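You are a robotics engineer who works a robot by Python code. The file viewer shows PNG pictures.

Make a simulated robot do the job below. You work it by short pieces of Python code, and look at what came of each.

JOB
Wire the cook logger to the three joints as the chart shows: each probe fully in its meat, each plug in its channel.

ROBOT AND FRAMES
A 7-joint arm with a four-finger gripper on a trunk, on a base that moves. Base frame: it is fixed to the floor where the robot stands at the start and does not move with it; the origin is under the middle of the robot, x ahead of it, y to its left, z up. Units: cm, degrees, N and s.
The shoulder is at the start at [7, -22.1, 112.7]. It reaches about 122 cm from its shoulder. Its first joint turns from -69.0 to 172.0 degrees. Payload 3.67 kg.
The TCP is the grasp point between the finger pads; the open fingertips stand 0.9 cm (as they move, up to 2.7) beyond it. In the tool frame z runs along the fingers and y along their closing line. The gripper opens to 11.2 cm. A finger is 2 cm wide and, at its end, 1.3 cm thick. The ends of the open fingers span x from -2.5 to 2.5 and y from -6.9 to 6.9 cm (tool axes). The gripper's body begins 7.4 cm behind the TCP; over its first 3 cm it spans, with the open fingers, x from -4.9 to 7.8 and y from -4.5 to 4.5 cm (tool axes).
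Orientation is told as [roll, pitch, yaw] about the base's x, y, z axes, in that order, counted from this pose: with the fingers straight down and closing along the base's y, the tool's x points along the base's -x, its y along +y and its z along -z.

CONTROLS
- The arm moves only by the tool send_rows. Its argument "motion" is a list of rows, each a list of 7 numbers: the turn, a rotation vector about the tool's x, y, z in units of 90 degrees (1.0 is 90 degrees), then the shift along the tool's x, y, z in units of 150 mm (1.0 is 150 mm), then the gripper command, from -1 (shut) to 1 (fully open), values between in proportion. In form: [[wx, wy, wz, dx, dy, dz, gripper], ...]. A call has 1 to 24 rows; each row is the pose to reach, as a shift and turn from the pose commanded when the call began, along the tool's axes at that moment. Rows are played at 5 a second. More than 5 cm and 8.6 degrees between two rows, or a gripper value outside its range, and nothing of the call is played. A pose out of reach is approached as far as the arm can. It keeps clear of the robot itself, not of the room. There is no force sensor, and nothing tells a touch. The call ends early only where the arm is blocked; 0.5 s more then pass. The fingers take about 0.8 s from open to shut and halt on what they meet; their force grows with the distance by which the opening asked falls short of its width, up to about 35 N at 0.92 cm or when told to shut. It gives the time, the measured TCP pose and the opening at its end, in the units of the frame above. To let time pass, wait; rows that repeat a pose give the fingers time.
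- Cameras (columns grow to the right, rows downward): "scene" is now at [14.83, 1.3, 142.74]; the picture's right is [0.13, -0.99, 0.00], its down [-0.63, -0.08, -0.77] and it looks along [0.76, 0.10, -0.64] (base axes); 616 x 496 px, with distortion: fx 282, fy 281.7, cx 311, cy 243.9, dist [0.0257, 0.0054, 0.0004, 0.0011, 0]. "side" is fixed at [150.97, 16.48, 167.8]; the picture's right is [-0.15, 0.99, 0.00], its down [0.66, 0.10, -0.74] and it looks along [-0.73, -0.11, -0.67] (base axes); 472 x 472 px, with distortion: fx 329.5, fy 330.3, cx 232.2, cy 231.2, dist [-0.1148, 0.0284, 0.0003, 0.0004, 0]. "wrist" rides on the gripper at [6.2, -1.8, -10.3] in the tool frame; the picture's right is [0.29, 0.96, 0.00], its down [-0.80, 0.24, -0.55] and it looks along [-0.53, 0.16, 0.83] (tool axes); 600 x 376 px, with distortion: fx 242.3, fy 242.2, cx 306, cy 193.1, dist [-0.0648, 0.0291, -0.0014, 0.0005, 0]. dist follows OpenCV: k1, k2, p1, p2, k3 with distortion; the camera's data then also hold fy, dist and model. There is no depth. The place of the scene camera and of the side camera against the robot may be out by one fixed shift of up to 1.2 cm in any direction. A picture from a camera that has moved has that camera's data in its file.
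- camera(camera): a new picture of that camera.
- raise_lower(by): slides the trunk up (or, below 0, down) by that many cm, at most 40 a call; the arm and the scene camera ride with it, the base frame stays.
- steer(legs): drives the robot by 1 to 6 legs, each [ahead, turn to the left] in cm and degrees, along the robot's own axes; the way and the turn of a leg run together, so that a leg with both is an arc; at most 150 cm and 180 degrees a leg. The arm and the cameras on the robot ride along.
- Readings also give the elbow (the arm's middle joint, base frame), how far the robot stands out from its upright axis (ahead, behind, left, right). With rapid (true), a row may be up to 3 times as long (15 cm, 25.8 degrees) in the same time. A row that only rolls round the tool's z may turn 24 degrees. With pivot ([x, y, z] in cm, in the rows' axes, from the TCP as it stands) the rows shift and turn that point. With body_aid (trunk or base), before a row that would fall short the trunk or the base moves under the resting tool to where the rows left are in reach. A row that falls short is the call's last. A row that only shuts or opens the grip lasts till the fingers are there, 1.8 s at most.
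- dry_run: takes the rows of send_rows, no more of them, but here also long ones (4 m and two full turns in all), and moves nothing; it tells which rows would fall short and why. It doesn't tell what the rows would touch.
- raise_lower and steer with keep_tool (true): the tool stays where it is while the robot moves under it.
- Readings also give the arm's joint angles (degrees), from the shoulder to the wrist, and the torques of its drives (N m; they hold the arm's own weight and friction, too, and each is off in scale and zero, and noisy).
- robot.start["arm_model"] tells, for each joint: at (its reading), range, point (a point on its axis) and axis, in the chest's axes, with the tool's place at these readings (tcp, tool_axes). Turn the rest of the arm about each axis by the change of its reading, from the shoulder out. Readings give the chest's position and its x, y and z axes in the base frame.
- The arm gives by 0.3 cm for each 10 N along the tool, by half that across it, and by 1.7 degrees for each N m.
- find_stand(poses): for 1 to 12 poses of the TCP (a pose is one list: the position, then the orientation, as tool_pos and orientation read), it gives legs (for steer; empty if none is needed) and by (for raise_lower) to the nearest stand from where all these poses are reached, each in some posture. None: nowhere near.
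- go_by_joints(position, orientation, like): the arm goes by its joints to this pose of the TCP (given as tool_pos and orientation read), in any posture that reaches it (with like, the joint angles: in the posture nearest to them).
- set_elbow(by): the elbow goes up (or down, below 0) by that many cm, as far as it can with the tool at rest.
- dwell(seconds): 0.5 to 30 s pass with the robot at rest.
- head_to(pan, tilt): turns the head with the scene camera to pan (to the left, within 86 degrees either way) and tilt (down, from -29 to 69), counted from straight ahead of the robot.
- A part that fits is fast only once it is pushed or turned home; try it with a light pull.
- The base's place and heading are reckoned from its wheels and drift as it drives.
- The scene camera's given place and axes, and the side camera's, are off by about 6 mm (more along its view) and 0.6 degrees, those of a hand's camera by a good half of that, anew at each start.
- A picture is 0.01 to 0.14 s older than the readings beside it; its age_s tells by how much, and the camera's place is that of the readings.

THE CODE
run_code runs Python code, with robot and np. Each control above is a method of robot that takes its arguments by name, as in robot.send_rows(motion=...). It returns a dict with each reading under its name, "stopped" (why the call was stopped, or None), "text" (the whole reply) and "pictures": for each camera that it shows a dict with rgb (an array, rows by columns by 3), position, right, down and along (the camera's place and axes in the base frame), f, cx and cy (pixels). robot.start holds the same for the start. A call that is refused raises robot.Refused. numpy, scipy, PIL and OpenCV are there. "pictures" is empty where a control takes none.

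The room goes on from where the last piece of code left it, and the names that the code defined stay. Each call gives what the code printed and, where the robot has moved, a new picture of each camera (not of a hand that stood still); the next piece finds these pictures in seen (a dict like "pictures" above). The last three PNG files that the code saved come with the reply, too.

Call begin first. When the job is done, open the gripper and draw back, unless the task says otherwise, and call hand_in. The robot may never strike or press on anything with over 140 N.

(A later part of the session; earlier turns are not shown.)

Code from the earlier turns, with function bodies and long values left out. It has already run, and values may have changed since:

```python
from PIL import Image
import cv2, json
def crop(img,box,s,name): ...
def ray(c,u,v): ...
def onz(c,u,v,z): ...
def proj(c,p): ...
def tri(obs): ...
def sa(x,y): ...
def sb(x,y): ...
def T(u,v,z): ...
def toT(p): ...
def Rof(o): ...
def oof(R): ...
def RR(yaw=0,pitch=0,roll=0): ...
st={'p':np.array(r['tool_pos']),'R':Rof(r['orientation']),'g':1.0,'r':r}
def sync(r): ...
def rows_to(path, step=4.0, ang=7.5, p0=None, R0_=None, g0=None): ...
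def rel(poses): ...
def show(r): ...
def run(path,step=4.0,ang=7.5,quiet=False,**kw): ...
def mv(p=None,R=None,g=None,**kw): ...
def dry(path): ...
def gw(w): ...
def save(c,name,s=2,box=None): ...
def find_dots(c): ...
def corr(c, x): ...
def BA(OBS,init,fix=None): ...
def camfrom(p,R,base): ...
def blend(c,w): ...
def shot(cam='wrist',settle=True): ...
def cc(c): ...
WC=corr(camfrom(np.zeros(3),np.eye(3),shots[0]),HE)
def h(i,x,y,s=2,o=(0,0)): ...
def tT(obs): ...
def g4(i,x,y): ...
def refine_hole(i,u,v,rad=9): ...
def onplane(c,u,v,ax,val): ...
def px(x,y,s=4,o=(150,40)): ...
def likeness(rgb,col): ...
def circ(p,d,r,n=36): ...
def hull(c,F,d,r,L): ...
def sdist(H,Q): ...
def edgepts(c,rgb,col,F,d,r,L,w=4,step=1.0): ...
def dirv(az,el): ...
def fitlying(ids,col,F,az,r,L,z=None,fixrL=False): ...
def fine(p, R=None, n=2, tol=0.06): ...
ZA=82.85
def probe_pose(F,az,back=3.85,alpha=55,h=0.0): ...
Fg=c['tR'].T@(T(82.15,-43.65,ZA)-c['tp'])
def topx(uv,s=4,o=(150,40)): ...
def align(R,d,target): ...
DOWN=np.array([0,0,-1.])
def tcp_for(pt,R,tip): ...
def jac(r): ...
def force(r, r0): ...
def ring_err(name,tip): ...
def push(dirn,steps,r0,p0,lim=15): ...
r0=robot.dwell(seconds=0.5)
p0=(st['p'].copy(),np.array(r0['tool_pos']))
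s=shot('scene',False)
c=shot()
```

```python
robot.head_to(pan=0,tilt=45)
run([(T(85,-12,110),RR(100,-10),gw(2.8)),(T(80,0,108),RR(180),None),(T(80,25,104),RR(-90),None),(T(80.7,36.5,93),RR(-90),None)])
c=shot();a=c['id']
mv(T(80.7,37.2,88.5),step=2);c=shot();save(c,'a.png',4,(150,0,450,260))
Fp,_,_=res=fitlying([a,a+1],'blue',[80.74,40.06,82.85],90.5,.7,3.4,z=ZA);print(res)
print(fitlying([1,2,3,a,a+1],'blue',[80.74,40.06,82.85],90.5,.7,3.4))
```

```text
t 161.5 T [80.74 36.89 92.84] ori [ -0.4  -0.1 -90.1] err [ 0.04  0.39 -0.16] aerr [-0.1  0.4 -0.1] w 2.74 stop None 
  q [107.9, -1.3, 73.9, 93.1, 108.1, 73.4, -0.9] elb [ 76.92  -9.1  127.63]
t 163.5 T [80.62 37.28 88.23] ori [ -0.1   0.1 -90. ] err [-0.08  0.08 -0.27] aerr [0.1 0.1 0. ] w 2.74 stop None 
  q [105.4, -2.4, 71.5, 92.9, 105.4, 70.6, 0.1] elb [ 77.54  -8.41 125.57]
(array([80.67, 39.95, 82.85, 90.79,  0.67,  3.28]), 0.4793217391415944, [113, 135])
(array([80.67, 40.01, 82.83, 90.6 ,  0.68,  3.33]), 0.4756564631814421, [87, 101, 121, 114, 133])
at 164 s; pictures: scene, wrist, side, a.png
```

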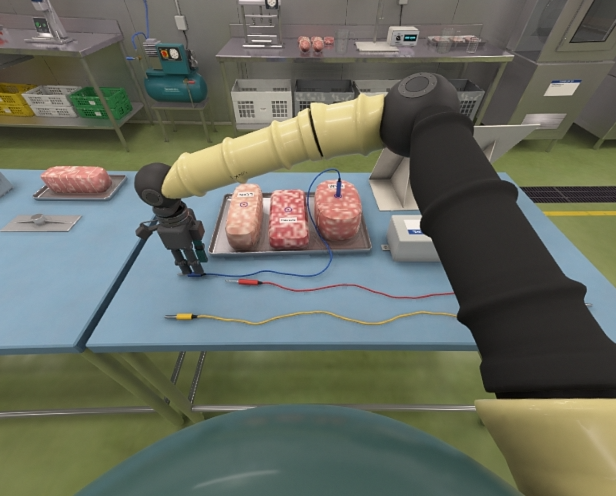

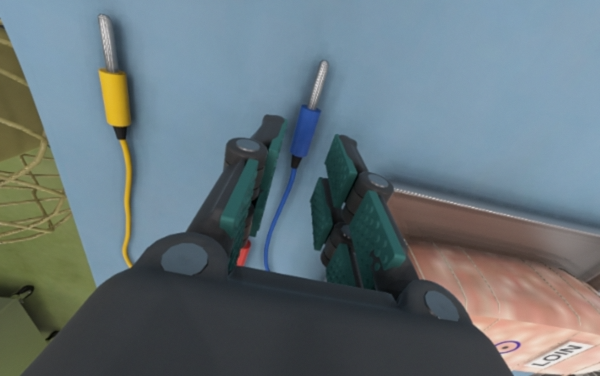

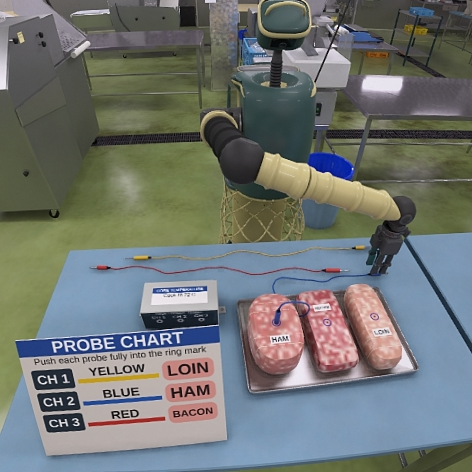

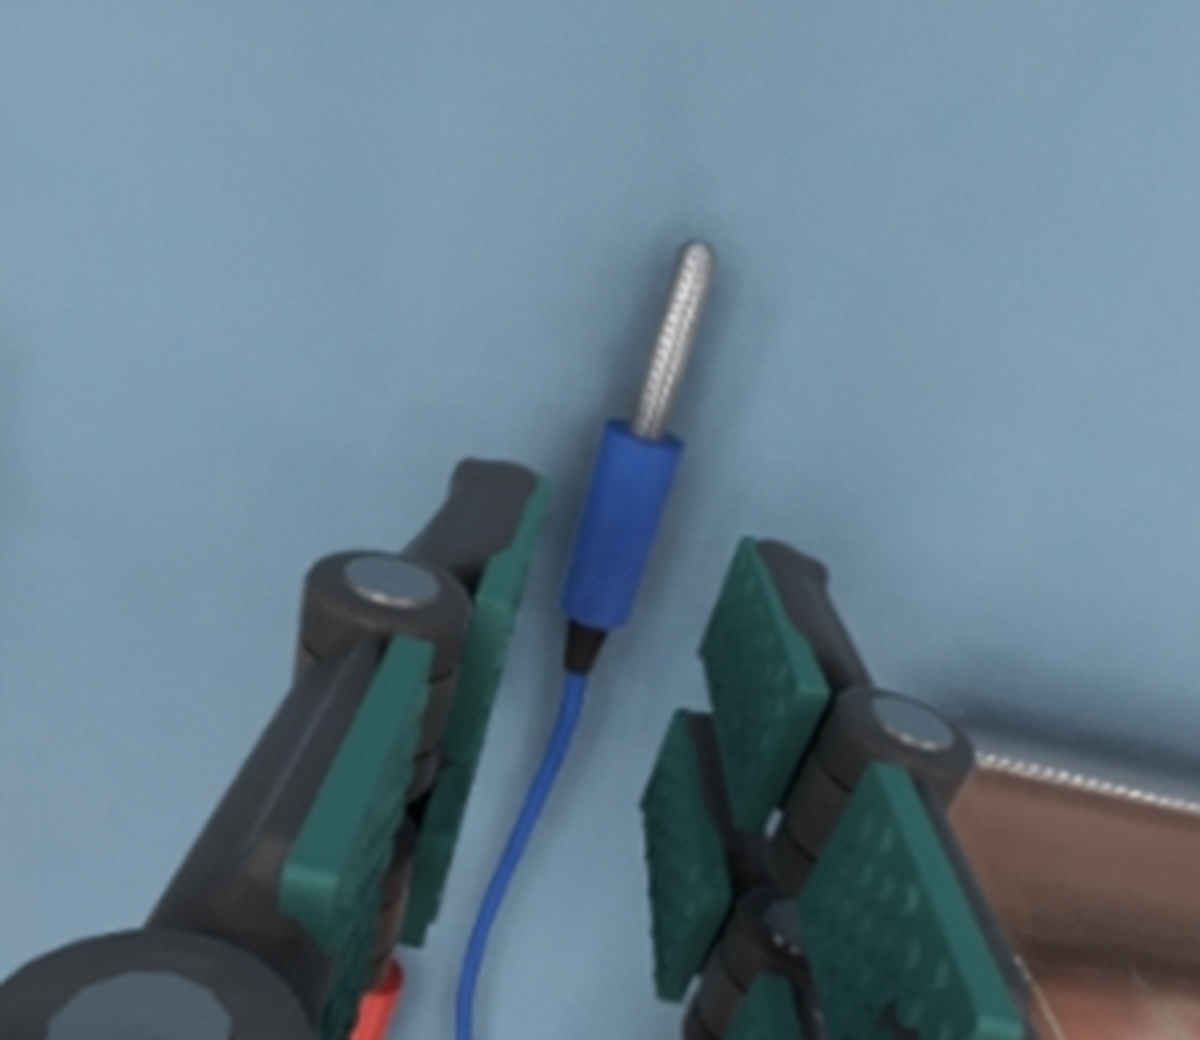

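```python
def plug_pose(F,az,ahead=3.05,z=84.8):
    return T(F[0],F[1],z)-dirv(az,0)*ahead,RR(az+180)
p,R=plug_pose([80.67,40.0],90.7)
mv(p+[0,0,1.0],R,step=1.5);mv(p+[0,0,0.15],step=.5);r=fine(p);show(r)
c=shot();res=fitlying([c['id']],'blue',[80.67,40.0,82.85],90.6,.68,3.35,z=ZA,fixrL=True);print(res)
mv(g=gw(1.8),quiet=True);mv(g=gw(0.3));
c=shot();save(c,'a.png',5,(200,30,420,250))
Fg=c['tR'].T@(T(80.67,40.0,ZA)-c['tp']);dg=c['tR'].T@dirv(90.7,0);print(Fg,dg)
mv(st['p']+[0,0,2],step=0.7)
c=shot();save(c,'b.png',5,(200,30,420,250))
print([topx(proj(WC,Fg+k*dg),5,(200,30)) for k in(3,0,-3.35)])
```

```text
t 164.9 T [80.59 36.94 85.58] ori [ -0.2   0.1 -89.5] err [-0.12 -0.01 -0.22] aerr [ 0.1  0.2 -0.2] w 2.74 stop None 
  q [103.9, -2.5, 70.0, 93.0, 103.9, 69.2, 0.0] elb [ 77.83  -8.11 123.73]
t 165.6 T [80.79 36.99 84.81] ori [ -0.2   0.1 -89.5] err [ 0.08  0.03 -0.14] aerr [ 0.1  0.2 -0.2] w 2.74 stop None 
  q [103.5, -2.7, 69.6, 92.9, 103.5, 68.8, 0.0] elb [ 77.8   -8.03 123.4 ]
t 167.3 T [80.71 36.87 84.86] ori [ -0.2   0.1 -89.5] err [ 0.06 -0.12 -0.02] aerr [ 0.1  0.2 -0.2] w 2.74 stop None 
  q [103.5, -2.7, 69.6, 93.0, 103.4, 68.7, 0.1] elb [ 77.85  -8.2  123.44]
(array([80.71, 39.92, 82.85, 90.18,  0.67,  3.35]), 0.5322387660345312, [158])
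t 169.2 T [80.7  36.96 84.79] ori [ -0.2   0.1 -89.6] err [ 0.05 -0.03 -0.09] aerr [ 0.1  0.2 -0.3] w 1.41 stop None 
  q [103.5, -2.6, 69.6, 93.0, 103.4, 68.7, 0.2] elb [ 77.93  -8.02 123.36]
[ 3.03 -0.    1.96] [ 1.   -0.01  0.  ]
t 170.6 T [80.77 36.81 86.79] ori [ -0.1   0.1 -89.5] err [ 0.12 -0.18 -0.09] aerr [ 0.1  0.1 -0.2] w 1.41 stop None 
  q [104.6, -2.3, 70.6, 93.2, 104.5, 69.8, -0.3] elb [ 77.48  -8.37 124.4 ]
[array([672.59, 149.43]), array([576.41, 450.18]), array([492.1 , 715.03])]
at 171 s; pictures: scene, wrist, side, a.png, b.png
```

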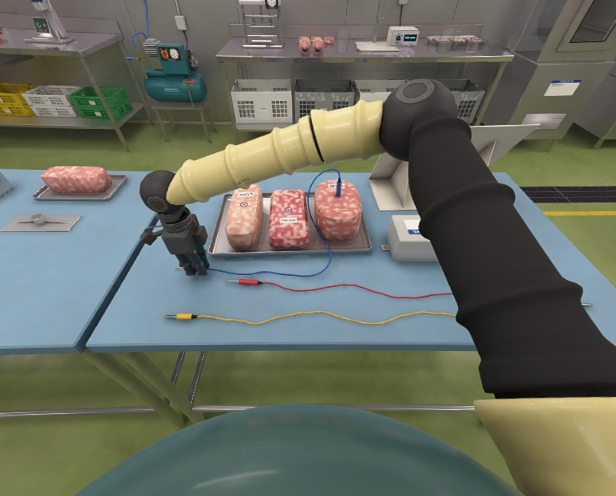

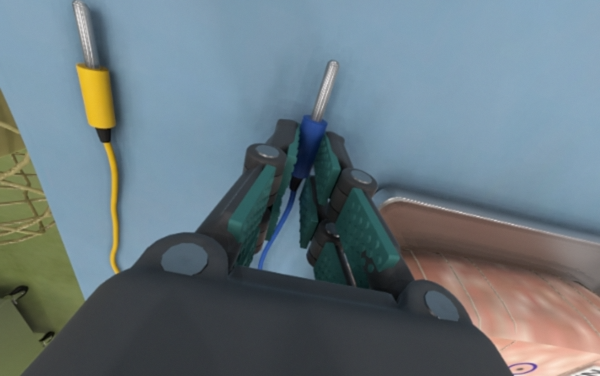

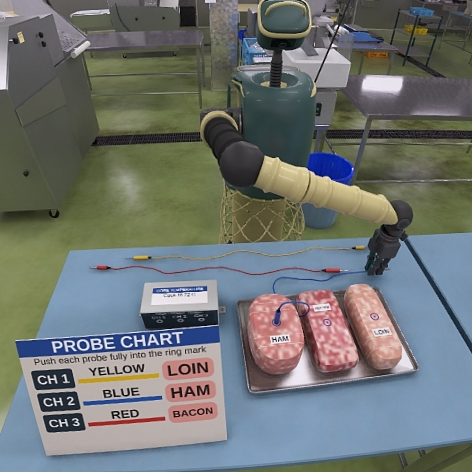

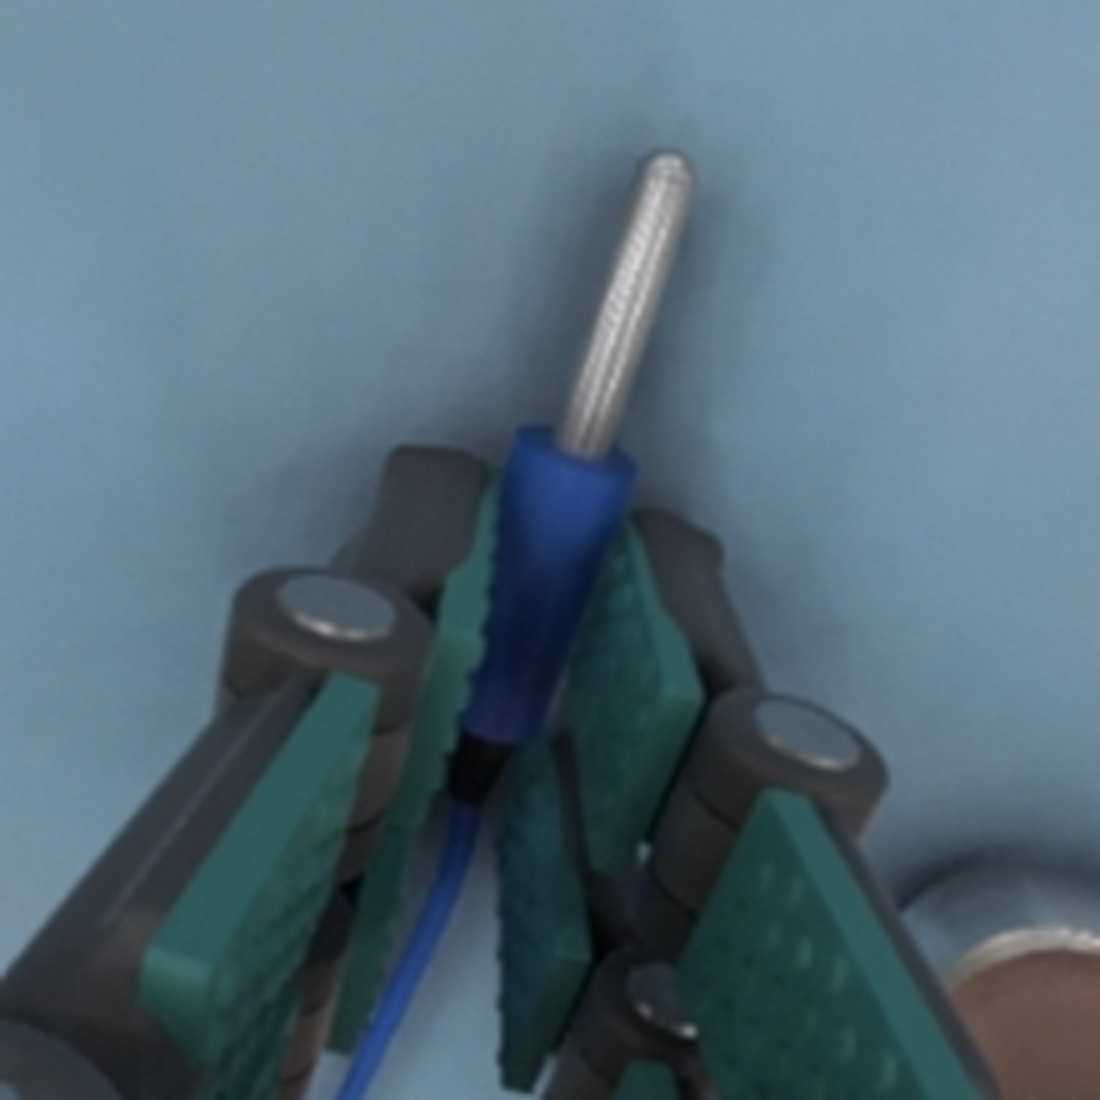

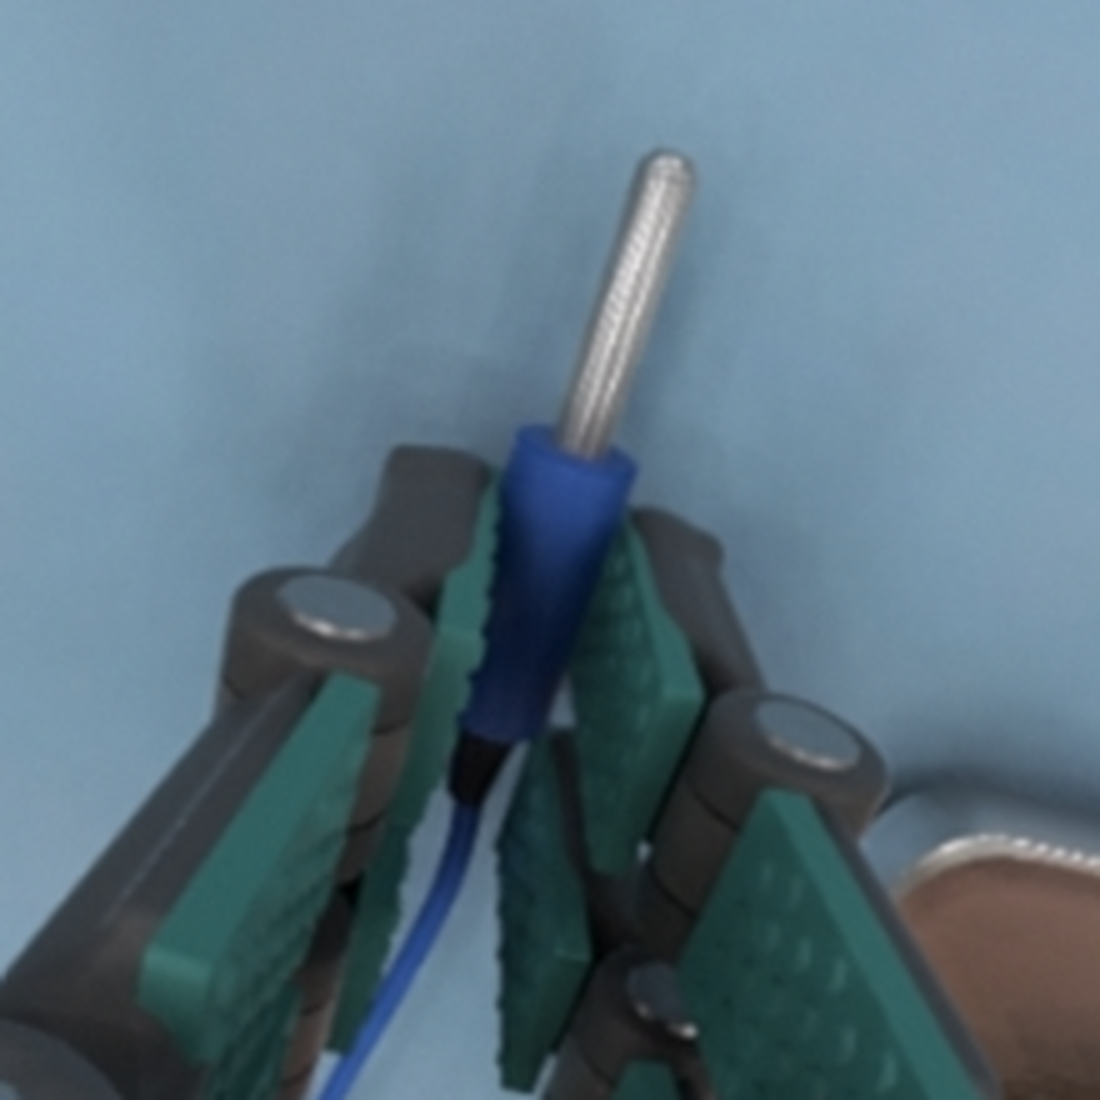

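```python
run([(T(80,32,96),RR(-85),None),(T(77,15,106),RR(-50),None),(T(78,-8,106),RR(-10),None)],step=2.5,ang=5)
s=shot('scene');save(s,'a.png',3,(160,110,560,380))
```

```text
t 176.1 T [ 78.1   -8.12 105.81] ori [ -0.1   0.1 -10. ] err [ 0.1  -0.12 -0.19] aerr [-0.08  0.12  0.  ] w 1.41 stop None 
  q [112.1, 51.5, 83.5, 124.0, 107.4, 91.5, -98.1] elb [ 59.77 -52.63 125.75]
at 177 s; pictures: scene, wrist, side, a.png
```

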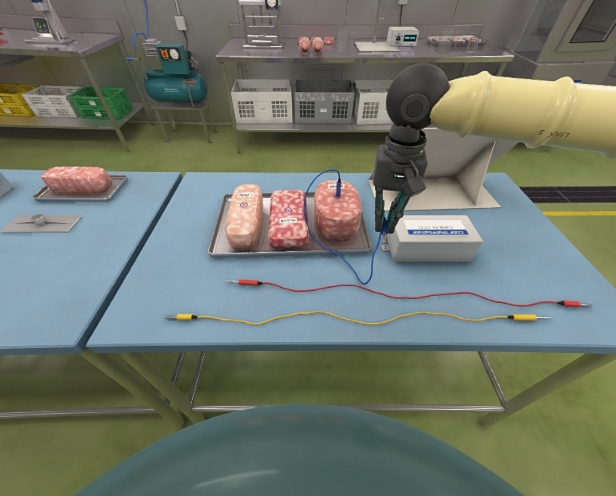

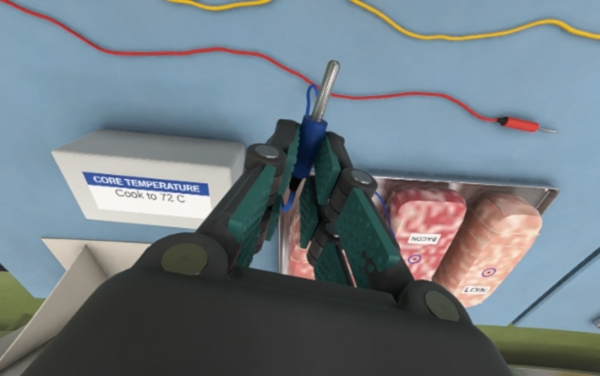

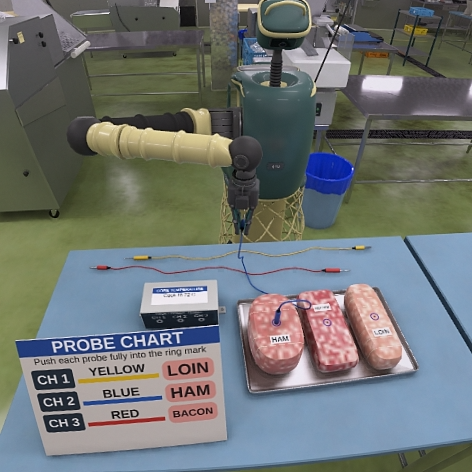

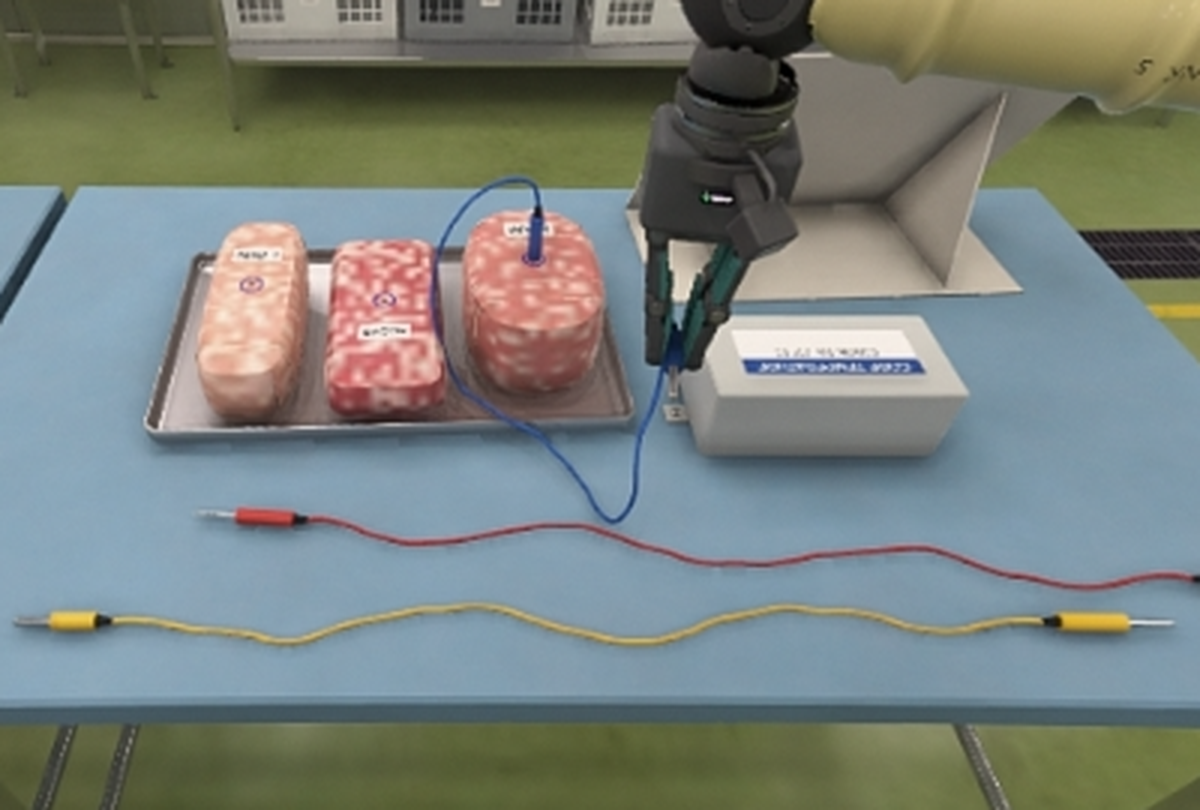

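```python
robot.head_to(pan=-18,tilt=42)
run([(T(88,-12,104),RR(0),None),(T(103,-13.5,99),RR(5),None),(T(104.3,-15.5,92),RR(5),None)],step=2,ang=5)
s=shot('scene');save(s,'a.png',4,(180,110,480,330))
run([(T(104.3,-20,89.5),RR(0),None),(T(104.3,-27,88.5),RR(0),None)],step=1.5,ang=5)
c=shot();save(c,'b.png',2)
s=shot('side',False);save(s,'c.png',6,(110,240,290,350))
```

```text
t 181.9 T [104.43 -15.47  91.88] ori [-0.1  0.   5. ] err [ 0.13  0.03 -0.12] aerr [-0.1  -0.01  0.  ] w 1.41 stop None 
  q [98.9, 42.0, 78.3, 87.5, 96.7, 84.7, -140.5] elb [ 67.75 -46.37 118.11]
t 185.4 T [104.32 -27.09  88.28] ori [0.2 0.2 0.2] err [ 0.02 -0.09 -0.22] aerr [0.2 0.2 0.2] w 1.41 stop None 
  q [96.9, 49.7, 77.0, 85.6, 95.3, 82.7, -145.2] elb [ 63.36 -51.51 116.35]
at 186 s; pictures: scene, wrist, side, a.png, b.png, c.png
```

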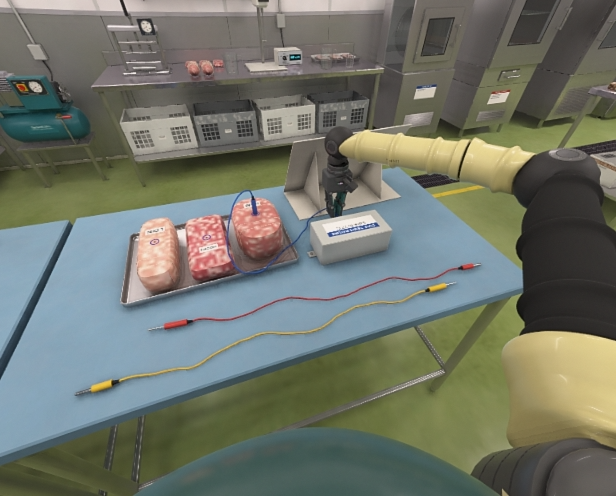

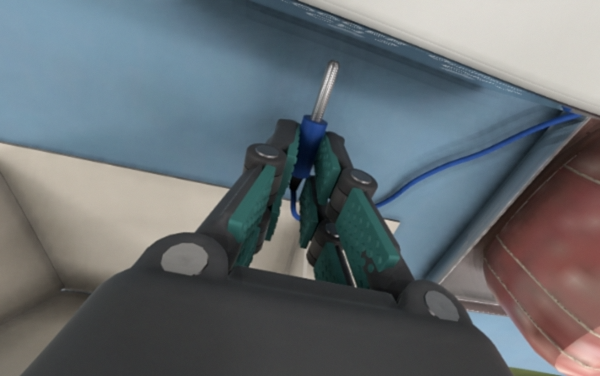

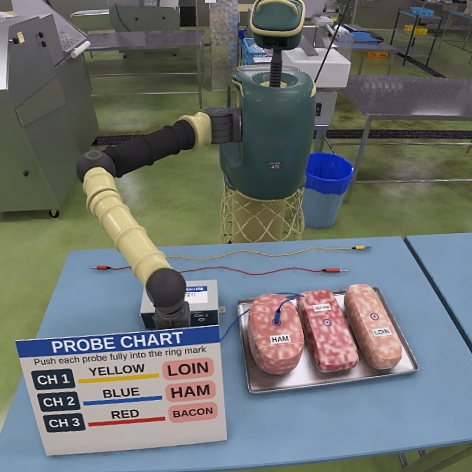

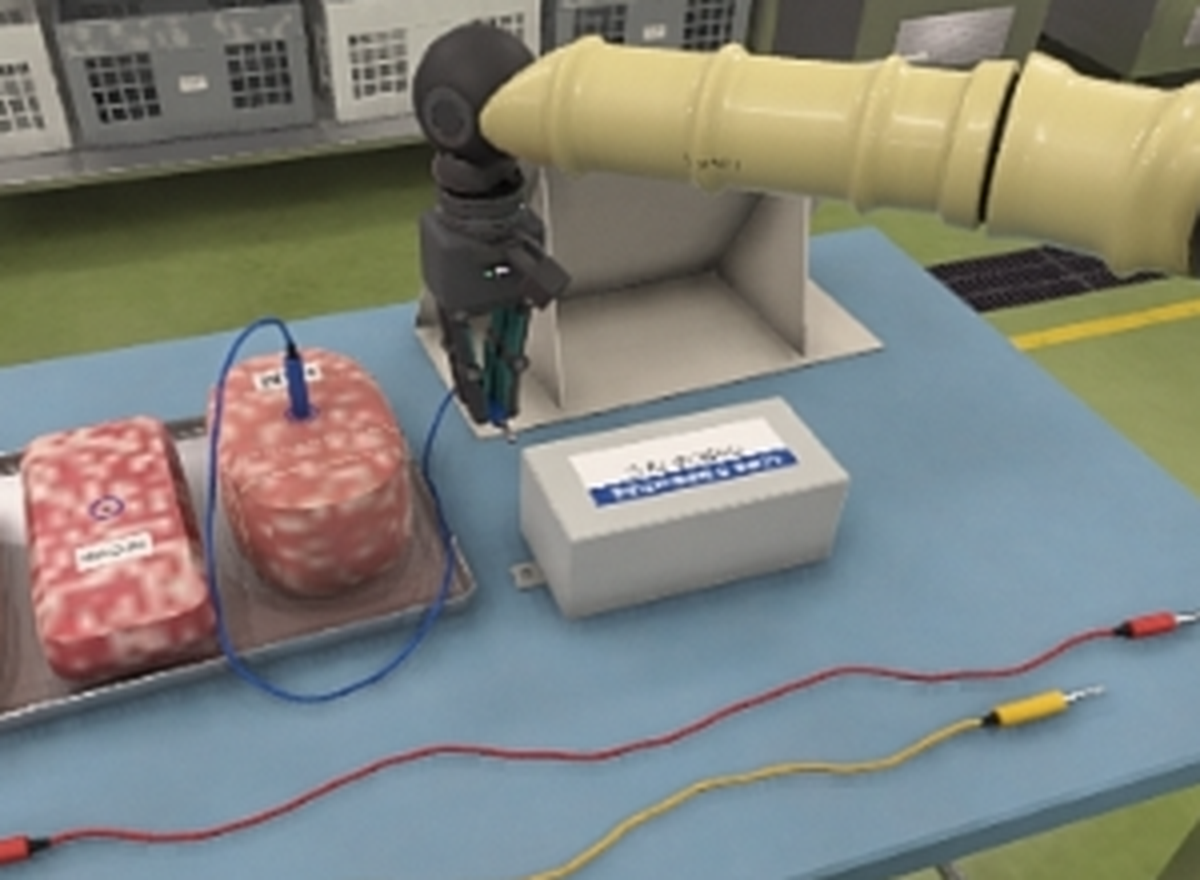

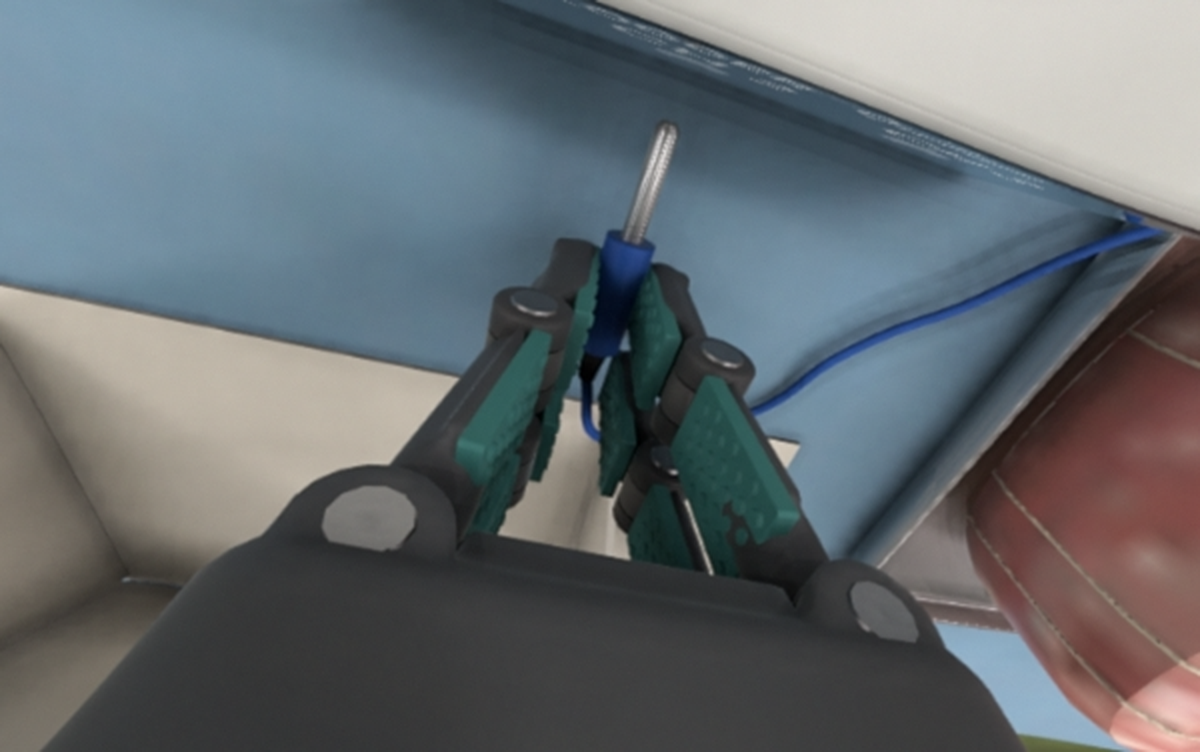

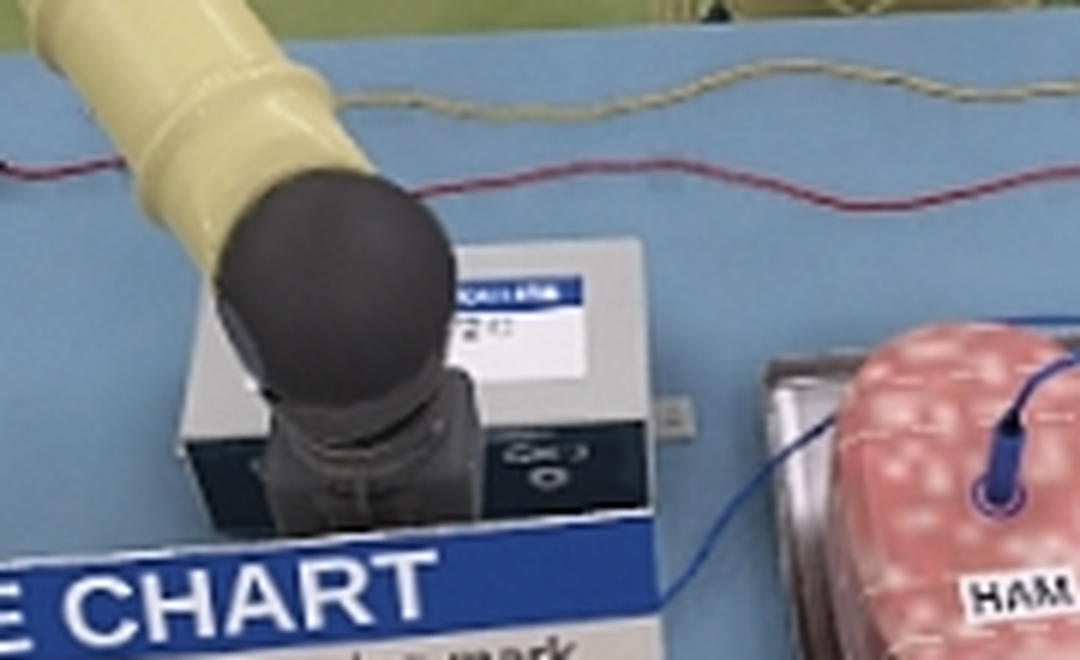

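```python
SK={'ch3':T(96.96,-21.0,85.98),'ch2':T(96.97,-26.99,85.99),'ch1':T(96.98,-32.98,86.0)}
IN=T(-1,0,0)
AW=np.stack([WC['right'],WC['down'],WC['along']],1)
def toolpose(c):
    k=cc(c);A=np.stack([k['right'],k['down'],k['along']],1)@AW.T
    return k['position']-A@WC['position'],A
def overlay(c,name,pts,s=5,box=(230,0,450,160)):
    im=np.array(Image.fromarray(c['rgb'][box[1]:box[3],box[0]:box[2]]).resize(((box[2]-box[0])*s,(box[3]-box[1])*s),Image.LANCZOS))
    for P in pts:
        for q in np.atleast_2d(proj(cc(c),P)):
            x,y=topx(q,s,box[:2]);cv2.circle(im,(int(round(x)),int(round(y))),2,(255,0,0),-1)
    Image.fromarray(im).save(name)
dg=np.array([1,-0.003,0.0]);dg/=np.linalg.norm(dg);tipg=Fg+3*dg
Ri=align(RR(0),dg,IN)
def servo(target,tip,n=3,tol=0.05):
    for i in range(n):
        c=shot();p,R=toolpose(c);e=target-(p+R@tip);print('err',toT(e),'dir',toT(R@dg)*57.3)
        if np.linalg.norm(e)<tol or i==n-1: break
        mv(st['p']+0.85*e,step=0.5,quiet=True)
    return c
mv(SK['ch2']-IN*1.2-Ri@tipg+[0,0,.15],Ri,step=1)
c=servo(SK['ch2']-IN*1.2,tipg,3)
overlay(c,'a.png',[circ(SK[k],IN,0.85,12) for k in SK]+[SK['ch2']],5,(250,0,560,140))
mv(st['p']+IN*0.7,step=.4,quiet=True)
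c=servo(SK['ch2']-IN*0.5,tipg,3)
overlay(c,'b.png',[circ(SK[k],IN,0.85,12) for k in SK]+[SK['ch2']])
```

```text
t 186.3 T [104.21 -27.07  87.82] ori [0.2 0.2 0.2] err [ 0.   -0.07 -0.28] aerr [0.2  0.2  0.37] w 1.41 stop None 
  q [96.7, 49.7, 76.8, 85.6, 95.2, 82.4, -145.2] elb [ 63.36 -51.47 116.06]
err [-0.02  0.08  0.09] dir [-57.3   -0.39   0.2 ]
err [-0.05 -0.11  0.02] dir [-57.3   -0.41   0.2 ]
err [ 0.07  0.08 -0.03] dir [-57.3   -0.42   0.19]
err [-0.01  0.08  0.  ] dir [-57.3   -0.38   0.17]
err [ 0.05 -0.02 -0.01] dir [-57.3   -0.38   0.17]
err [ 0.05 -0.02 -0.  ] dir [-57.3   -0.38   0.17]
at 192 s; pictures: scene, wrist, side, a.png, b.png
```

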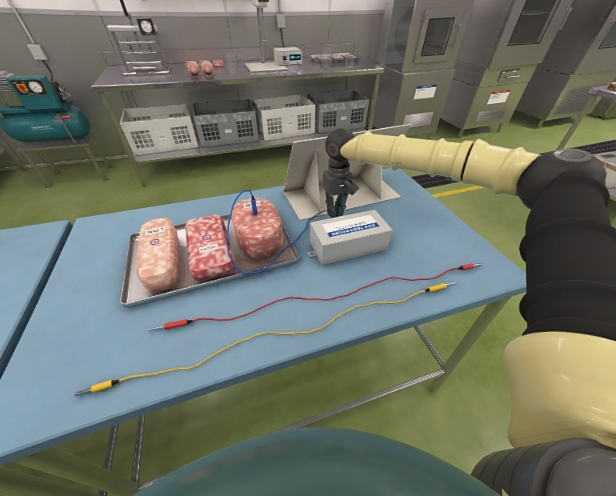

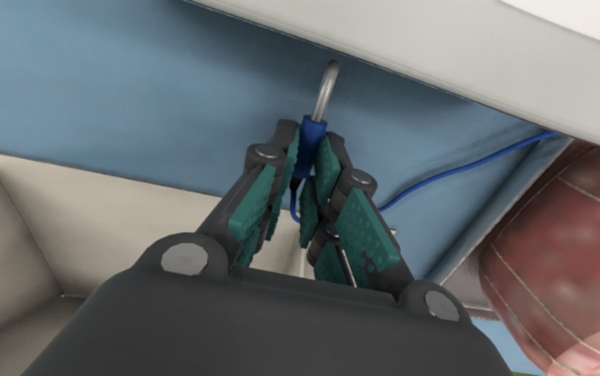

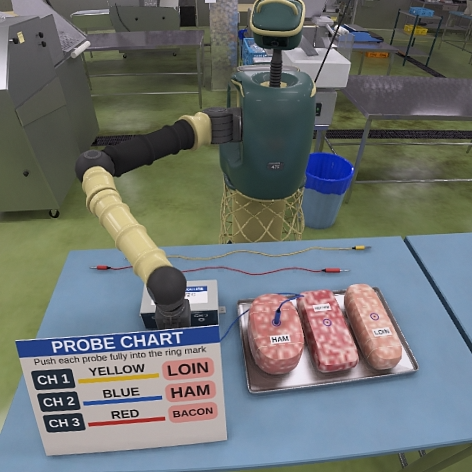

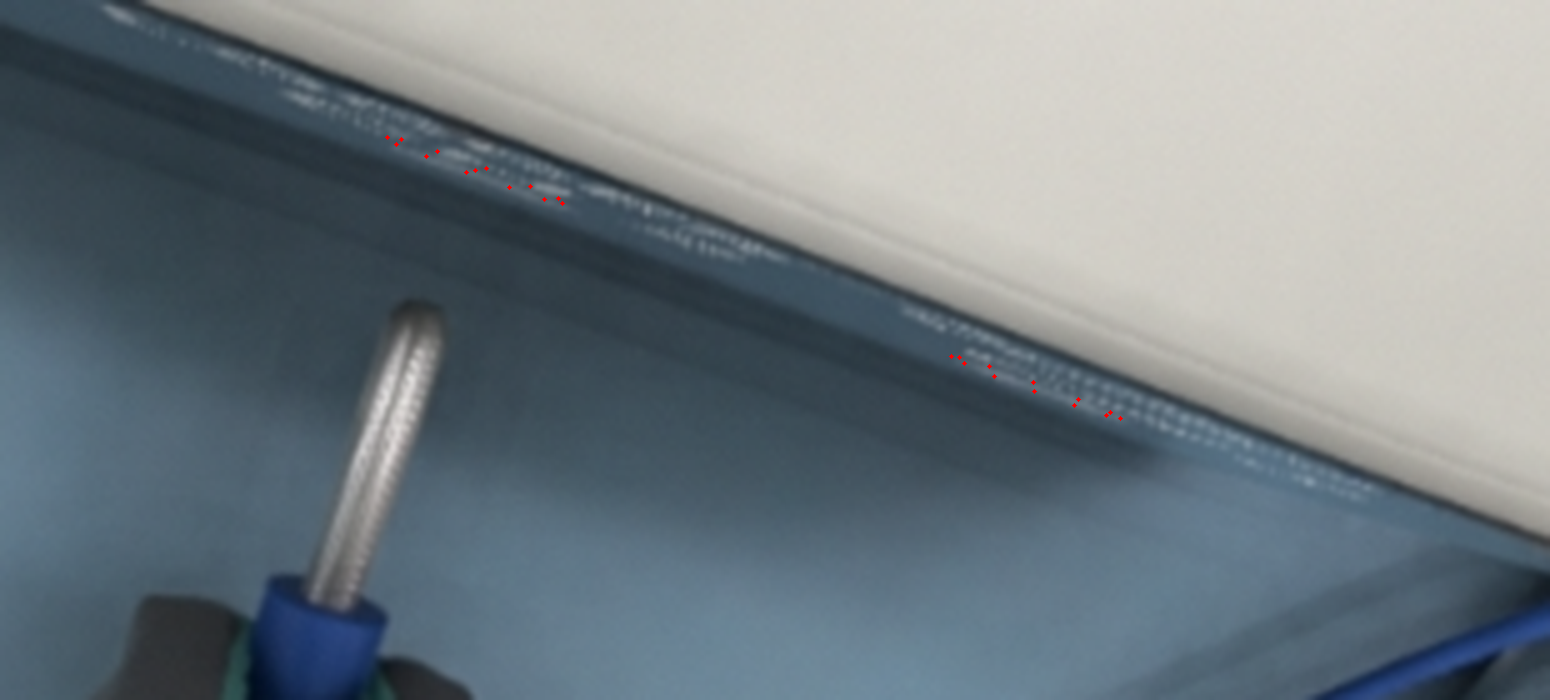

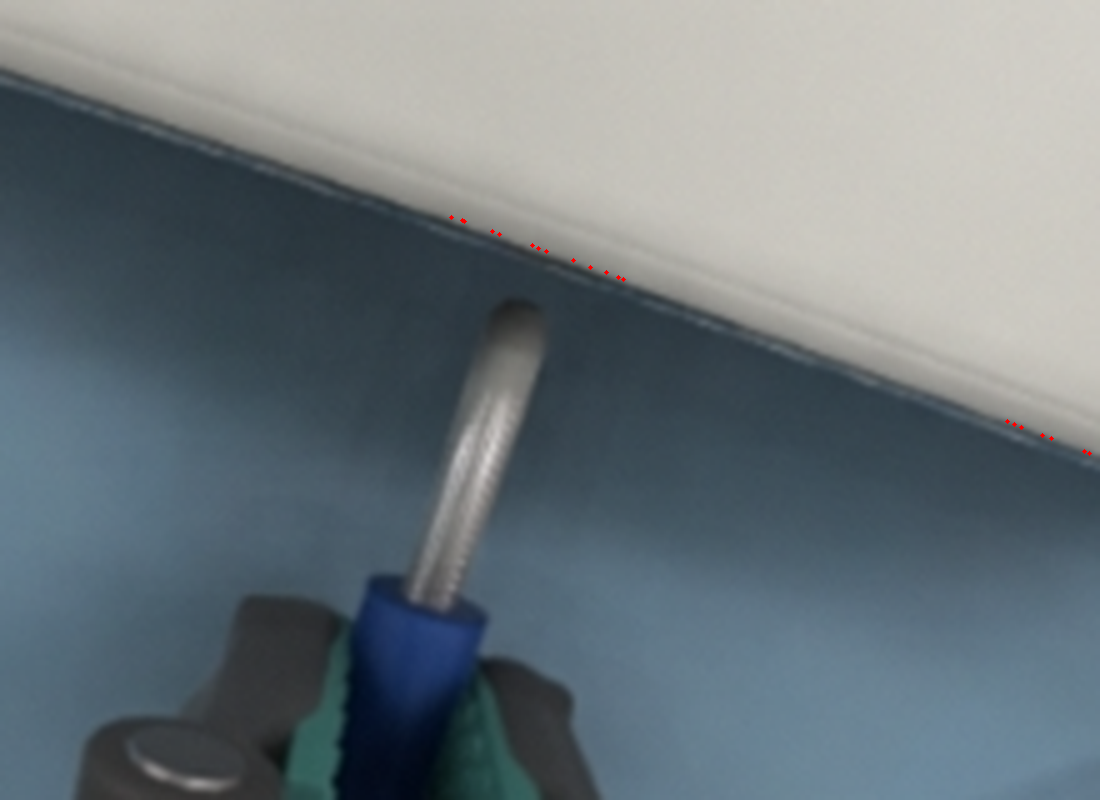

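```python
mv(st['p']+[0,0,0.05]+IN*0.1,quiet=True)
r0=robot.dwell(seconds=0.5);p0=(st['p'].copy(),np.array(r0['tool_pos']))
push(IN,[.25]*6,r0,p0,9)
c=shot();save(c,'a.png',5,(200,30,420,250));p,R=toolpose(c);print('tip',toT(p+R@tipg))
```

```text
cmd 0.25 got [-0.24  0.03  0.01] F [ 0.1  0.1 -0.7] w 1.41 ori [0.2  0.2  0.37]
cmd 0.50 got [-0.39  0.03  0.12] F [ 0.9  0.5 -1.4] w 1.41 ori [0.2  0.2  0.37]
cmd 0.75 got [-0.76 -0.05 -0.01] F [ 1.3  1.2 -1.8] w 1.41 ori [ 0.1   0.3  -0.03]
cmd 1.00 got [-0.99  0.02  0.11] F [ 0.6  1.5 -0.7] w 1.41 ori [ 0.1   0.1  -0.03]
cmd 1.25 got [-1.18  0.04  0.13] F [ 1.4  1.7 -1.2] w 1.41 ori [0.   0.1  0.07]
cmd 1.50 got [-1.36 -0.07  0.03] F [-1.8  1.8 -0.9] w 1.41 ori [ 0.2  -0.   -0.03]
tip [ 96.01 -26.93  86.09]
at 200 s; pictures: scene, wrist, side, a.png
```

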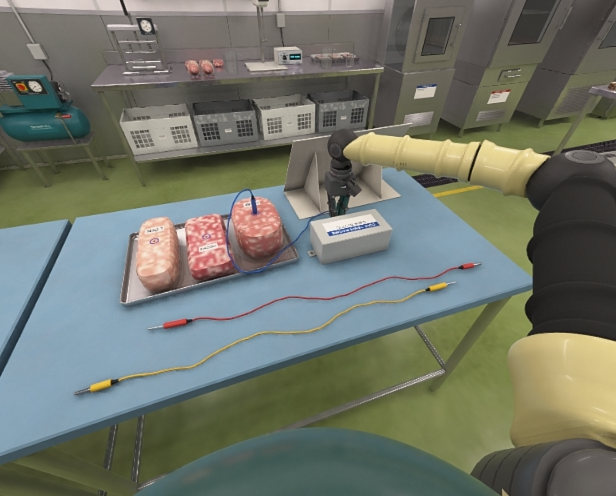

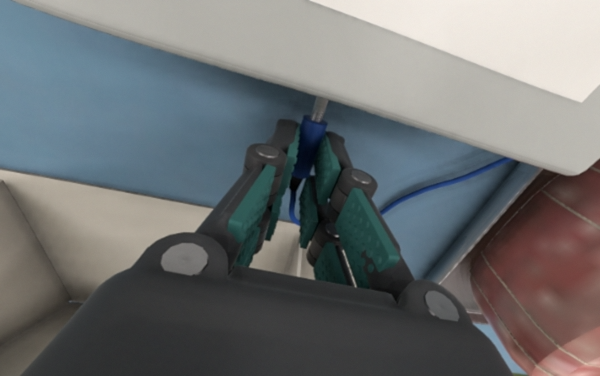

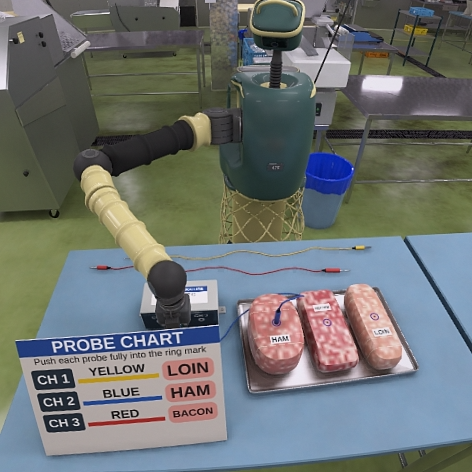

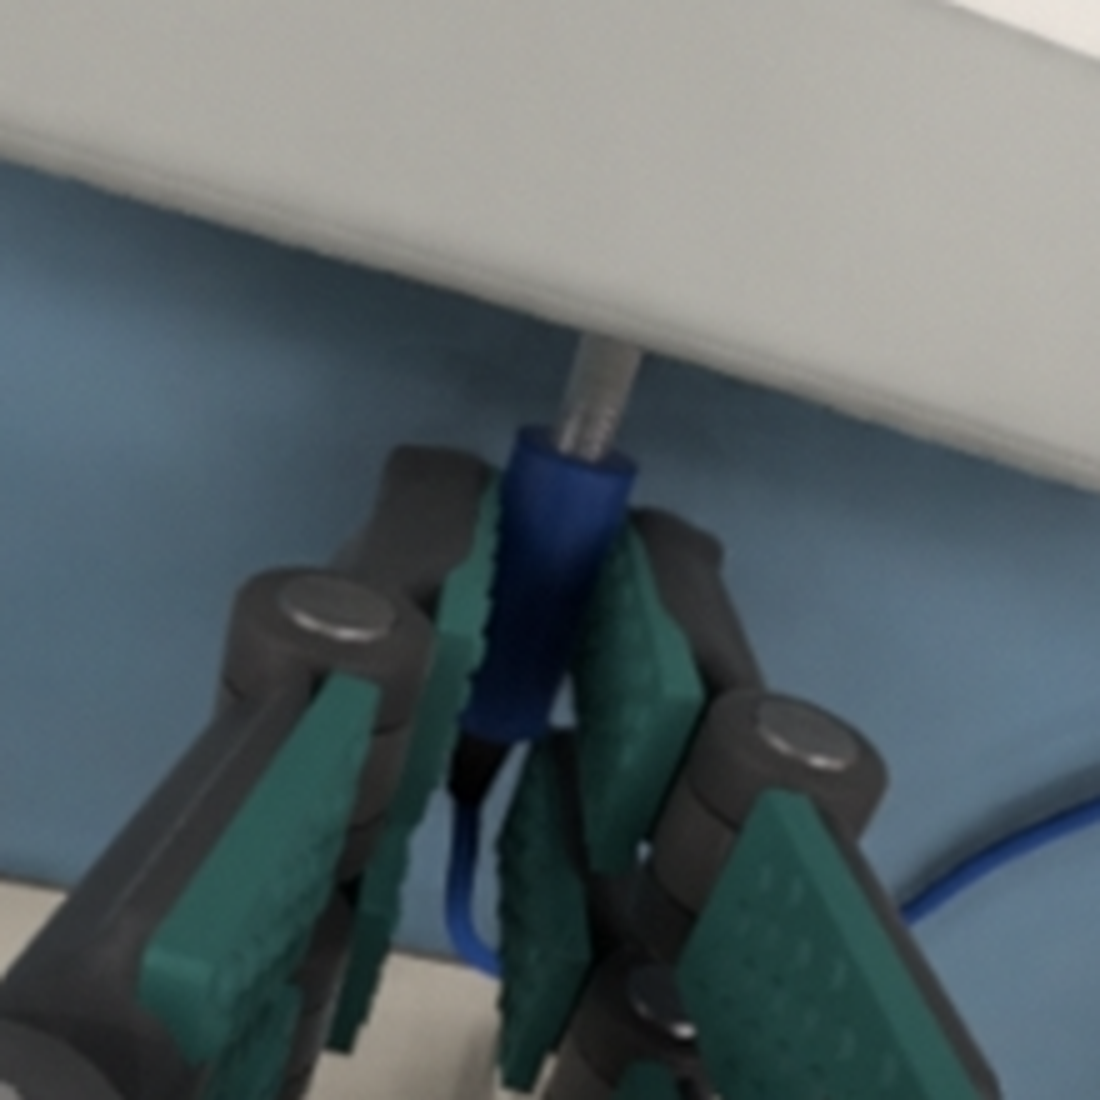

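```python
push(IN,[.4,.4,.3,.3,.2,.2,.2,.15,.15,.15,.15],r0,p0,16)
c=shot();save(c,'a.png',5,(200,30,420,250));p,R=toolpose(c);print('handle front',toT(p+R@Fg))
```

```text
cmd 1.90 got [-1.93  0.03  0.06] F [-2.2  1.2 -0.6] w 1.41 ori [ 0.2  -0.   -0.03]
cmd 2.30 got [-2.19 -0.06  0.06] F [-4.1  2.1 -1.2] w 1.41 ori [-0.   -0.1   0.07]
cmd 2.60 got [-2.28 -0.03  0.09] F [-9.   1.3 -1.4] w 1.41 ori [ 0.2  -0.4  -0.13]
cmd 2.90 got [-2.51 -0.01  0.01] F [-9.1  1.4 -1.3] w 1.41 ori [ 0.2  -0.4  -0.13]
cmd 3.10 got [-2.87 -0.07  0.03] F [-8.5  1.  -1.8] w 1.41 ori [ 0.2  -0.4  -0.13]
cmd 3.30 got [-3.09 -0.04  0.03] F [-8.6  1.1 -3.1] w 1.41 ori [ 0.1  -0.2  -0.03]
cmd 3.50 got [-3.17 -0.07  0.11] F [-8.3  0.9 -3.6] w 1.41 ori [ 0.1  -0.2  -0.03]
cmd 3.65 got [-3.33  0.    0.04] F [-7.4  1.4 -3.9] w 1.41 ori [ 0.1  -0.2  -0.03]
cmd 3.80 got [-3.34  0.01  0.04] F [-11.7  -0.1  -4.1] w 1.41 ori [ 0.1  -0.3  -0.03]
cmd 3.95 got [-3.34  0.01  0.06] F [-18.4   0.6  -4. ] w 1.41 ori [ 0.2  -0.5  -0.03]
limit
handle front [ 97.04 -26.95  86.18]
at 210 s; pictures: scene, wrist, side, a.png
```

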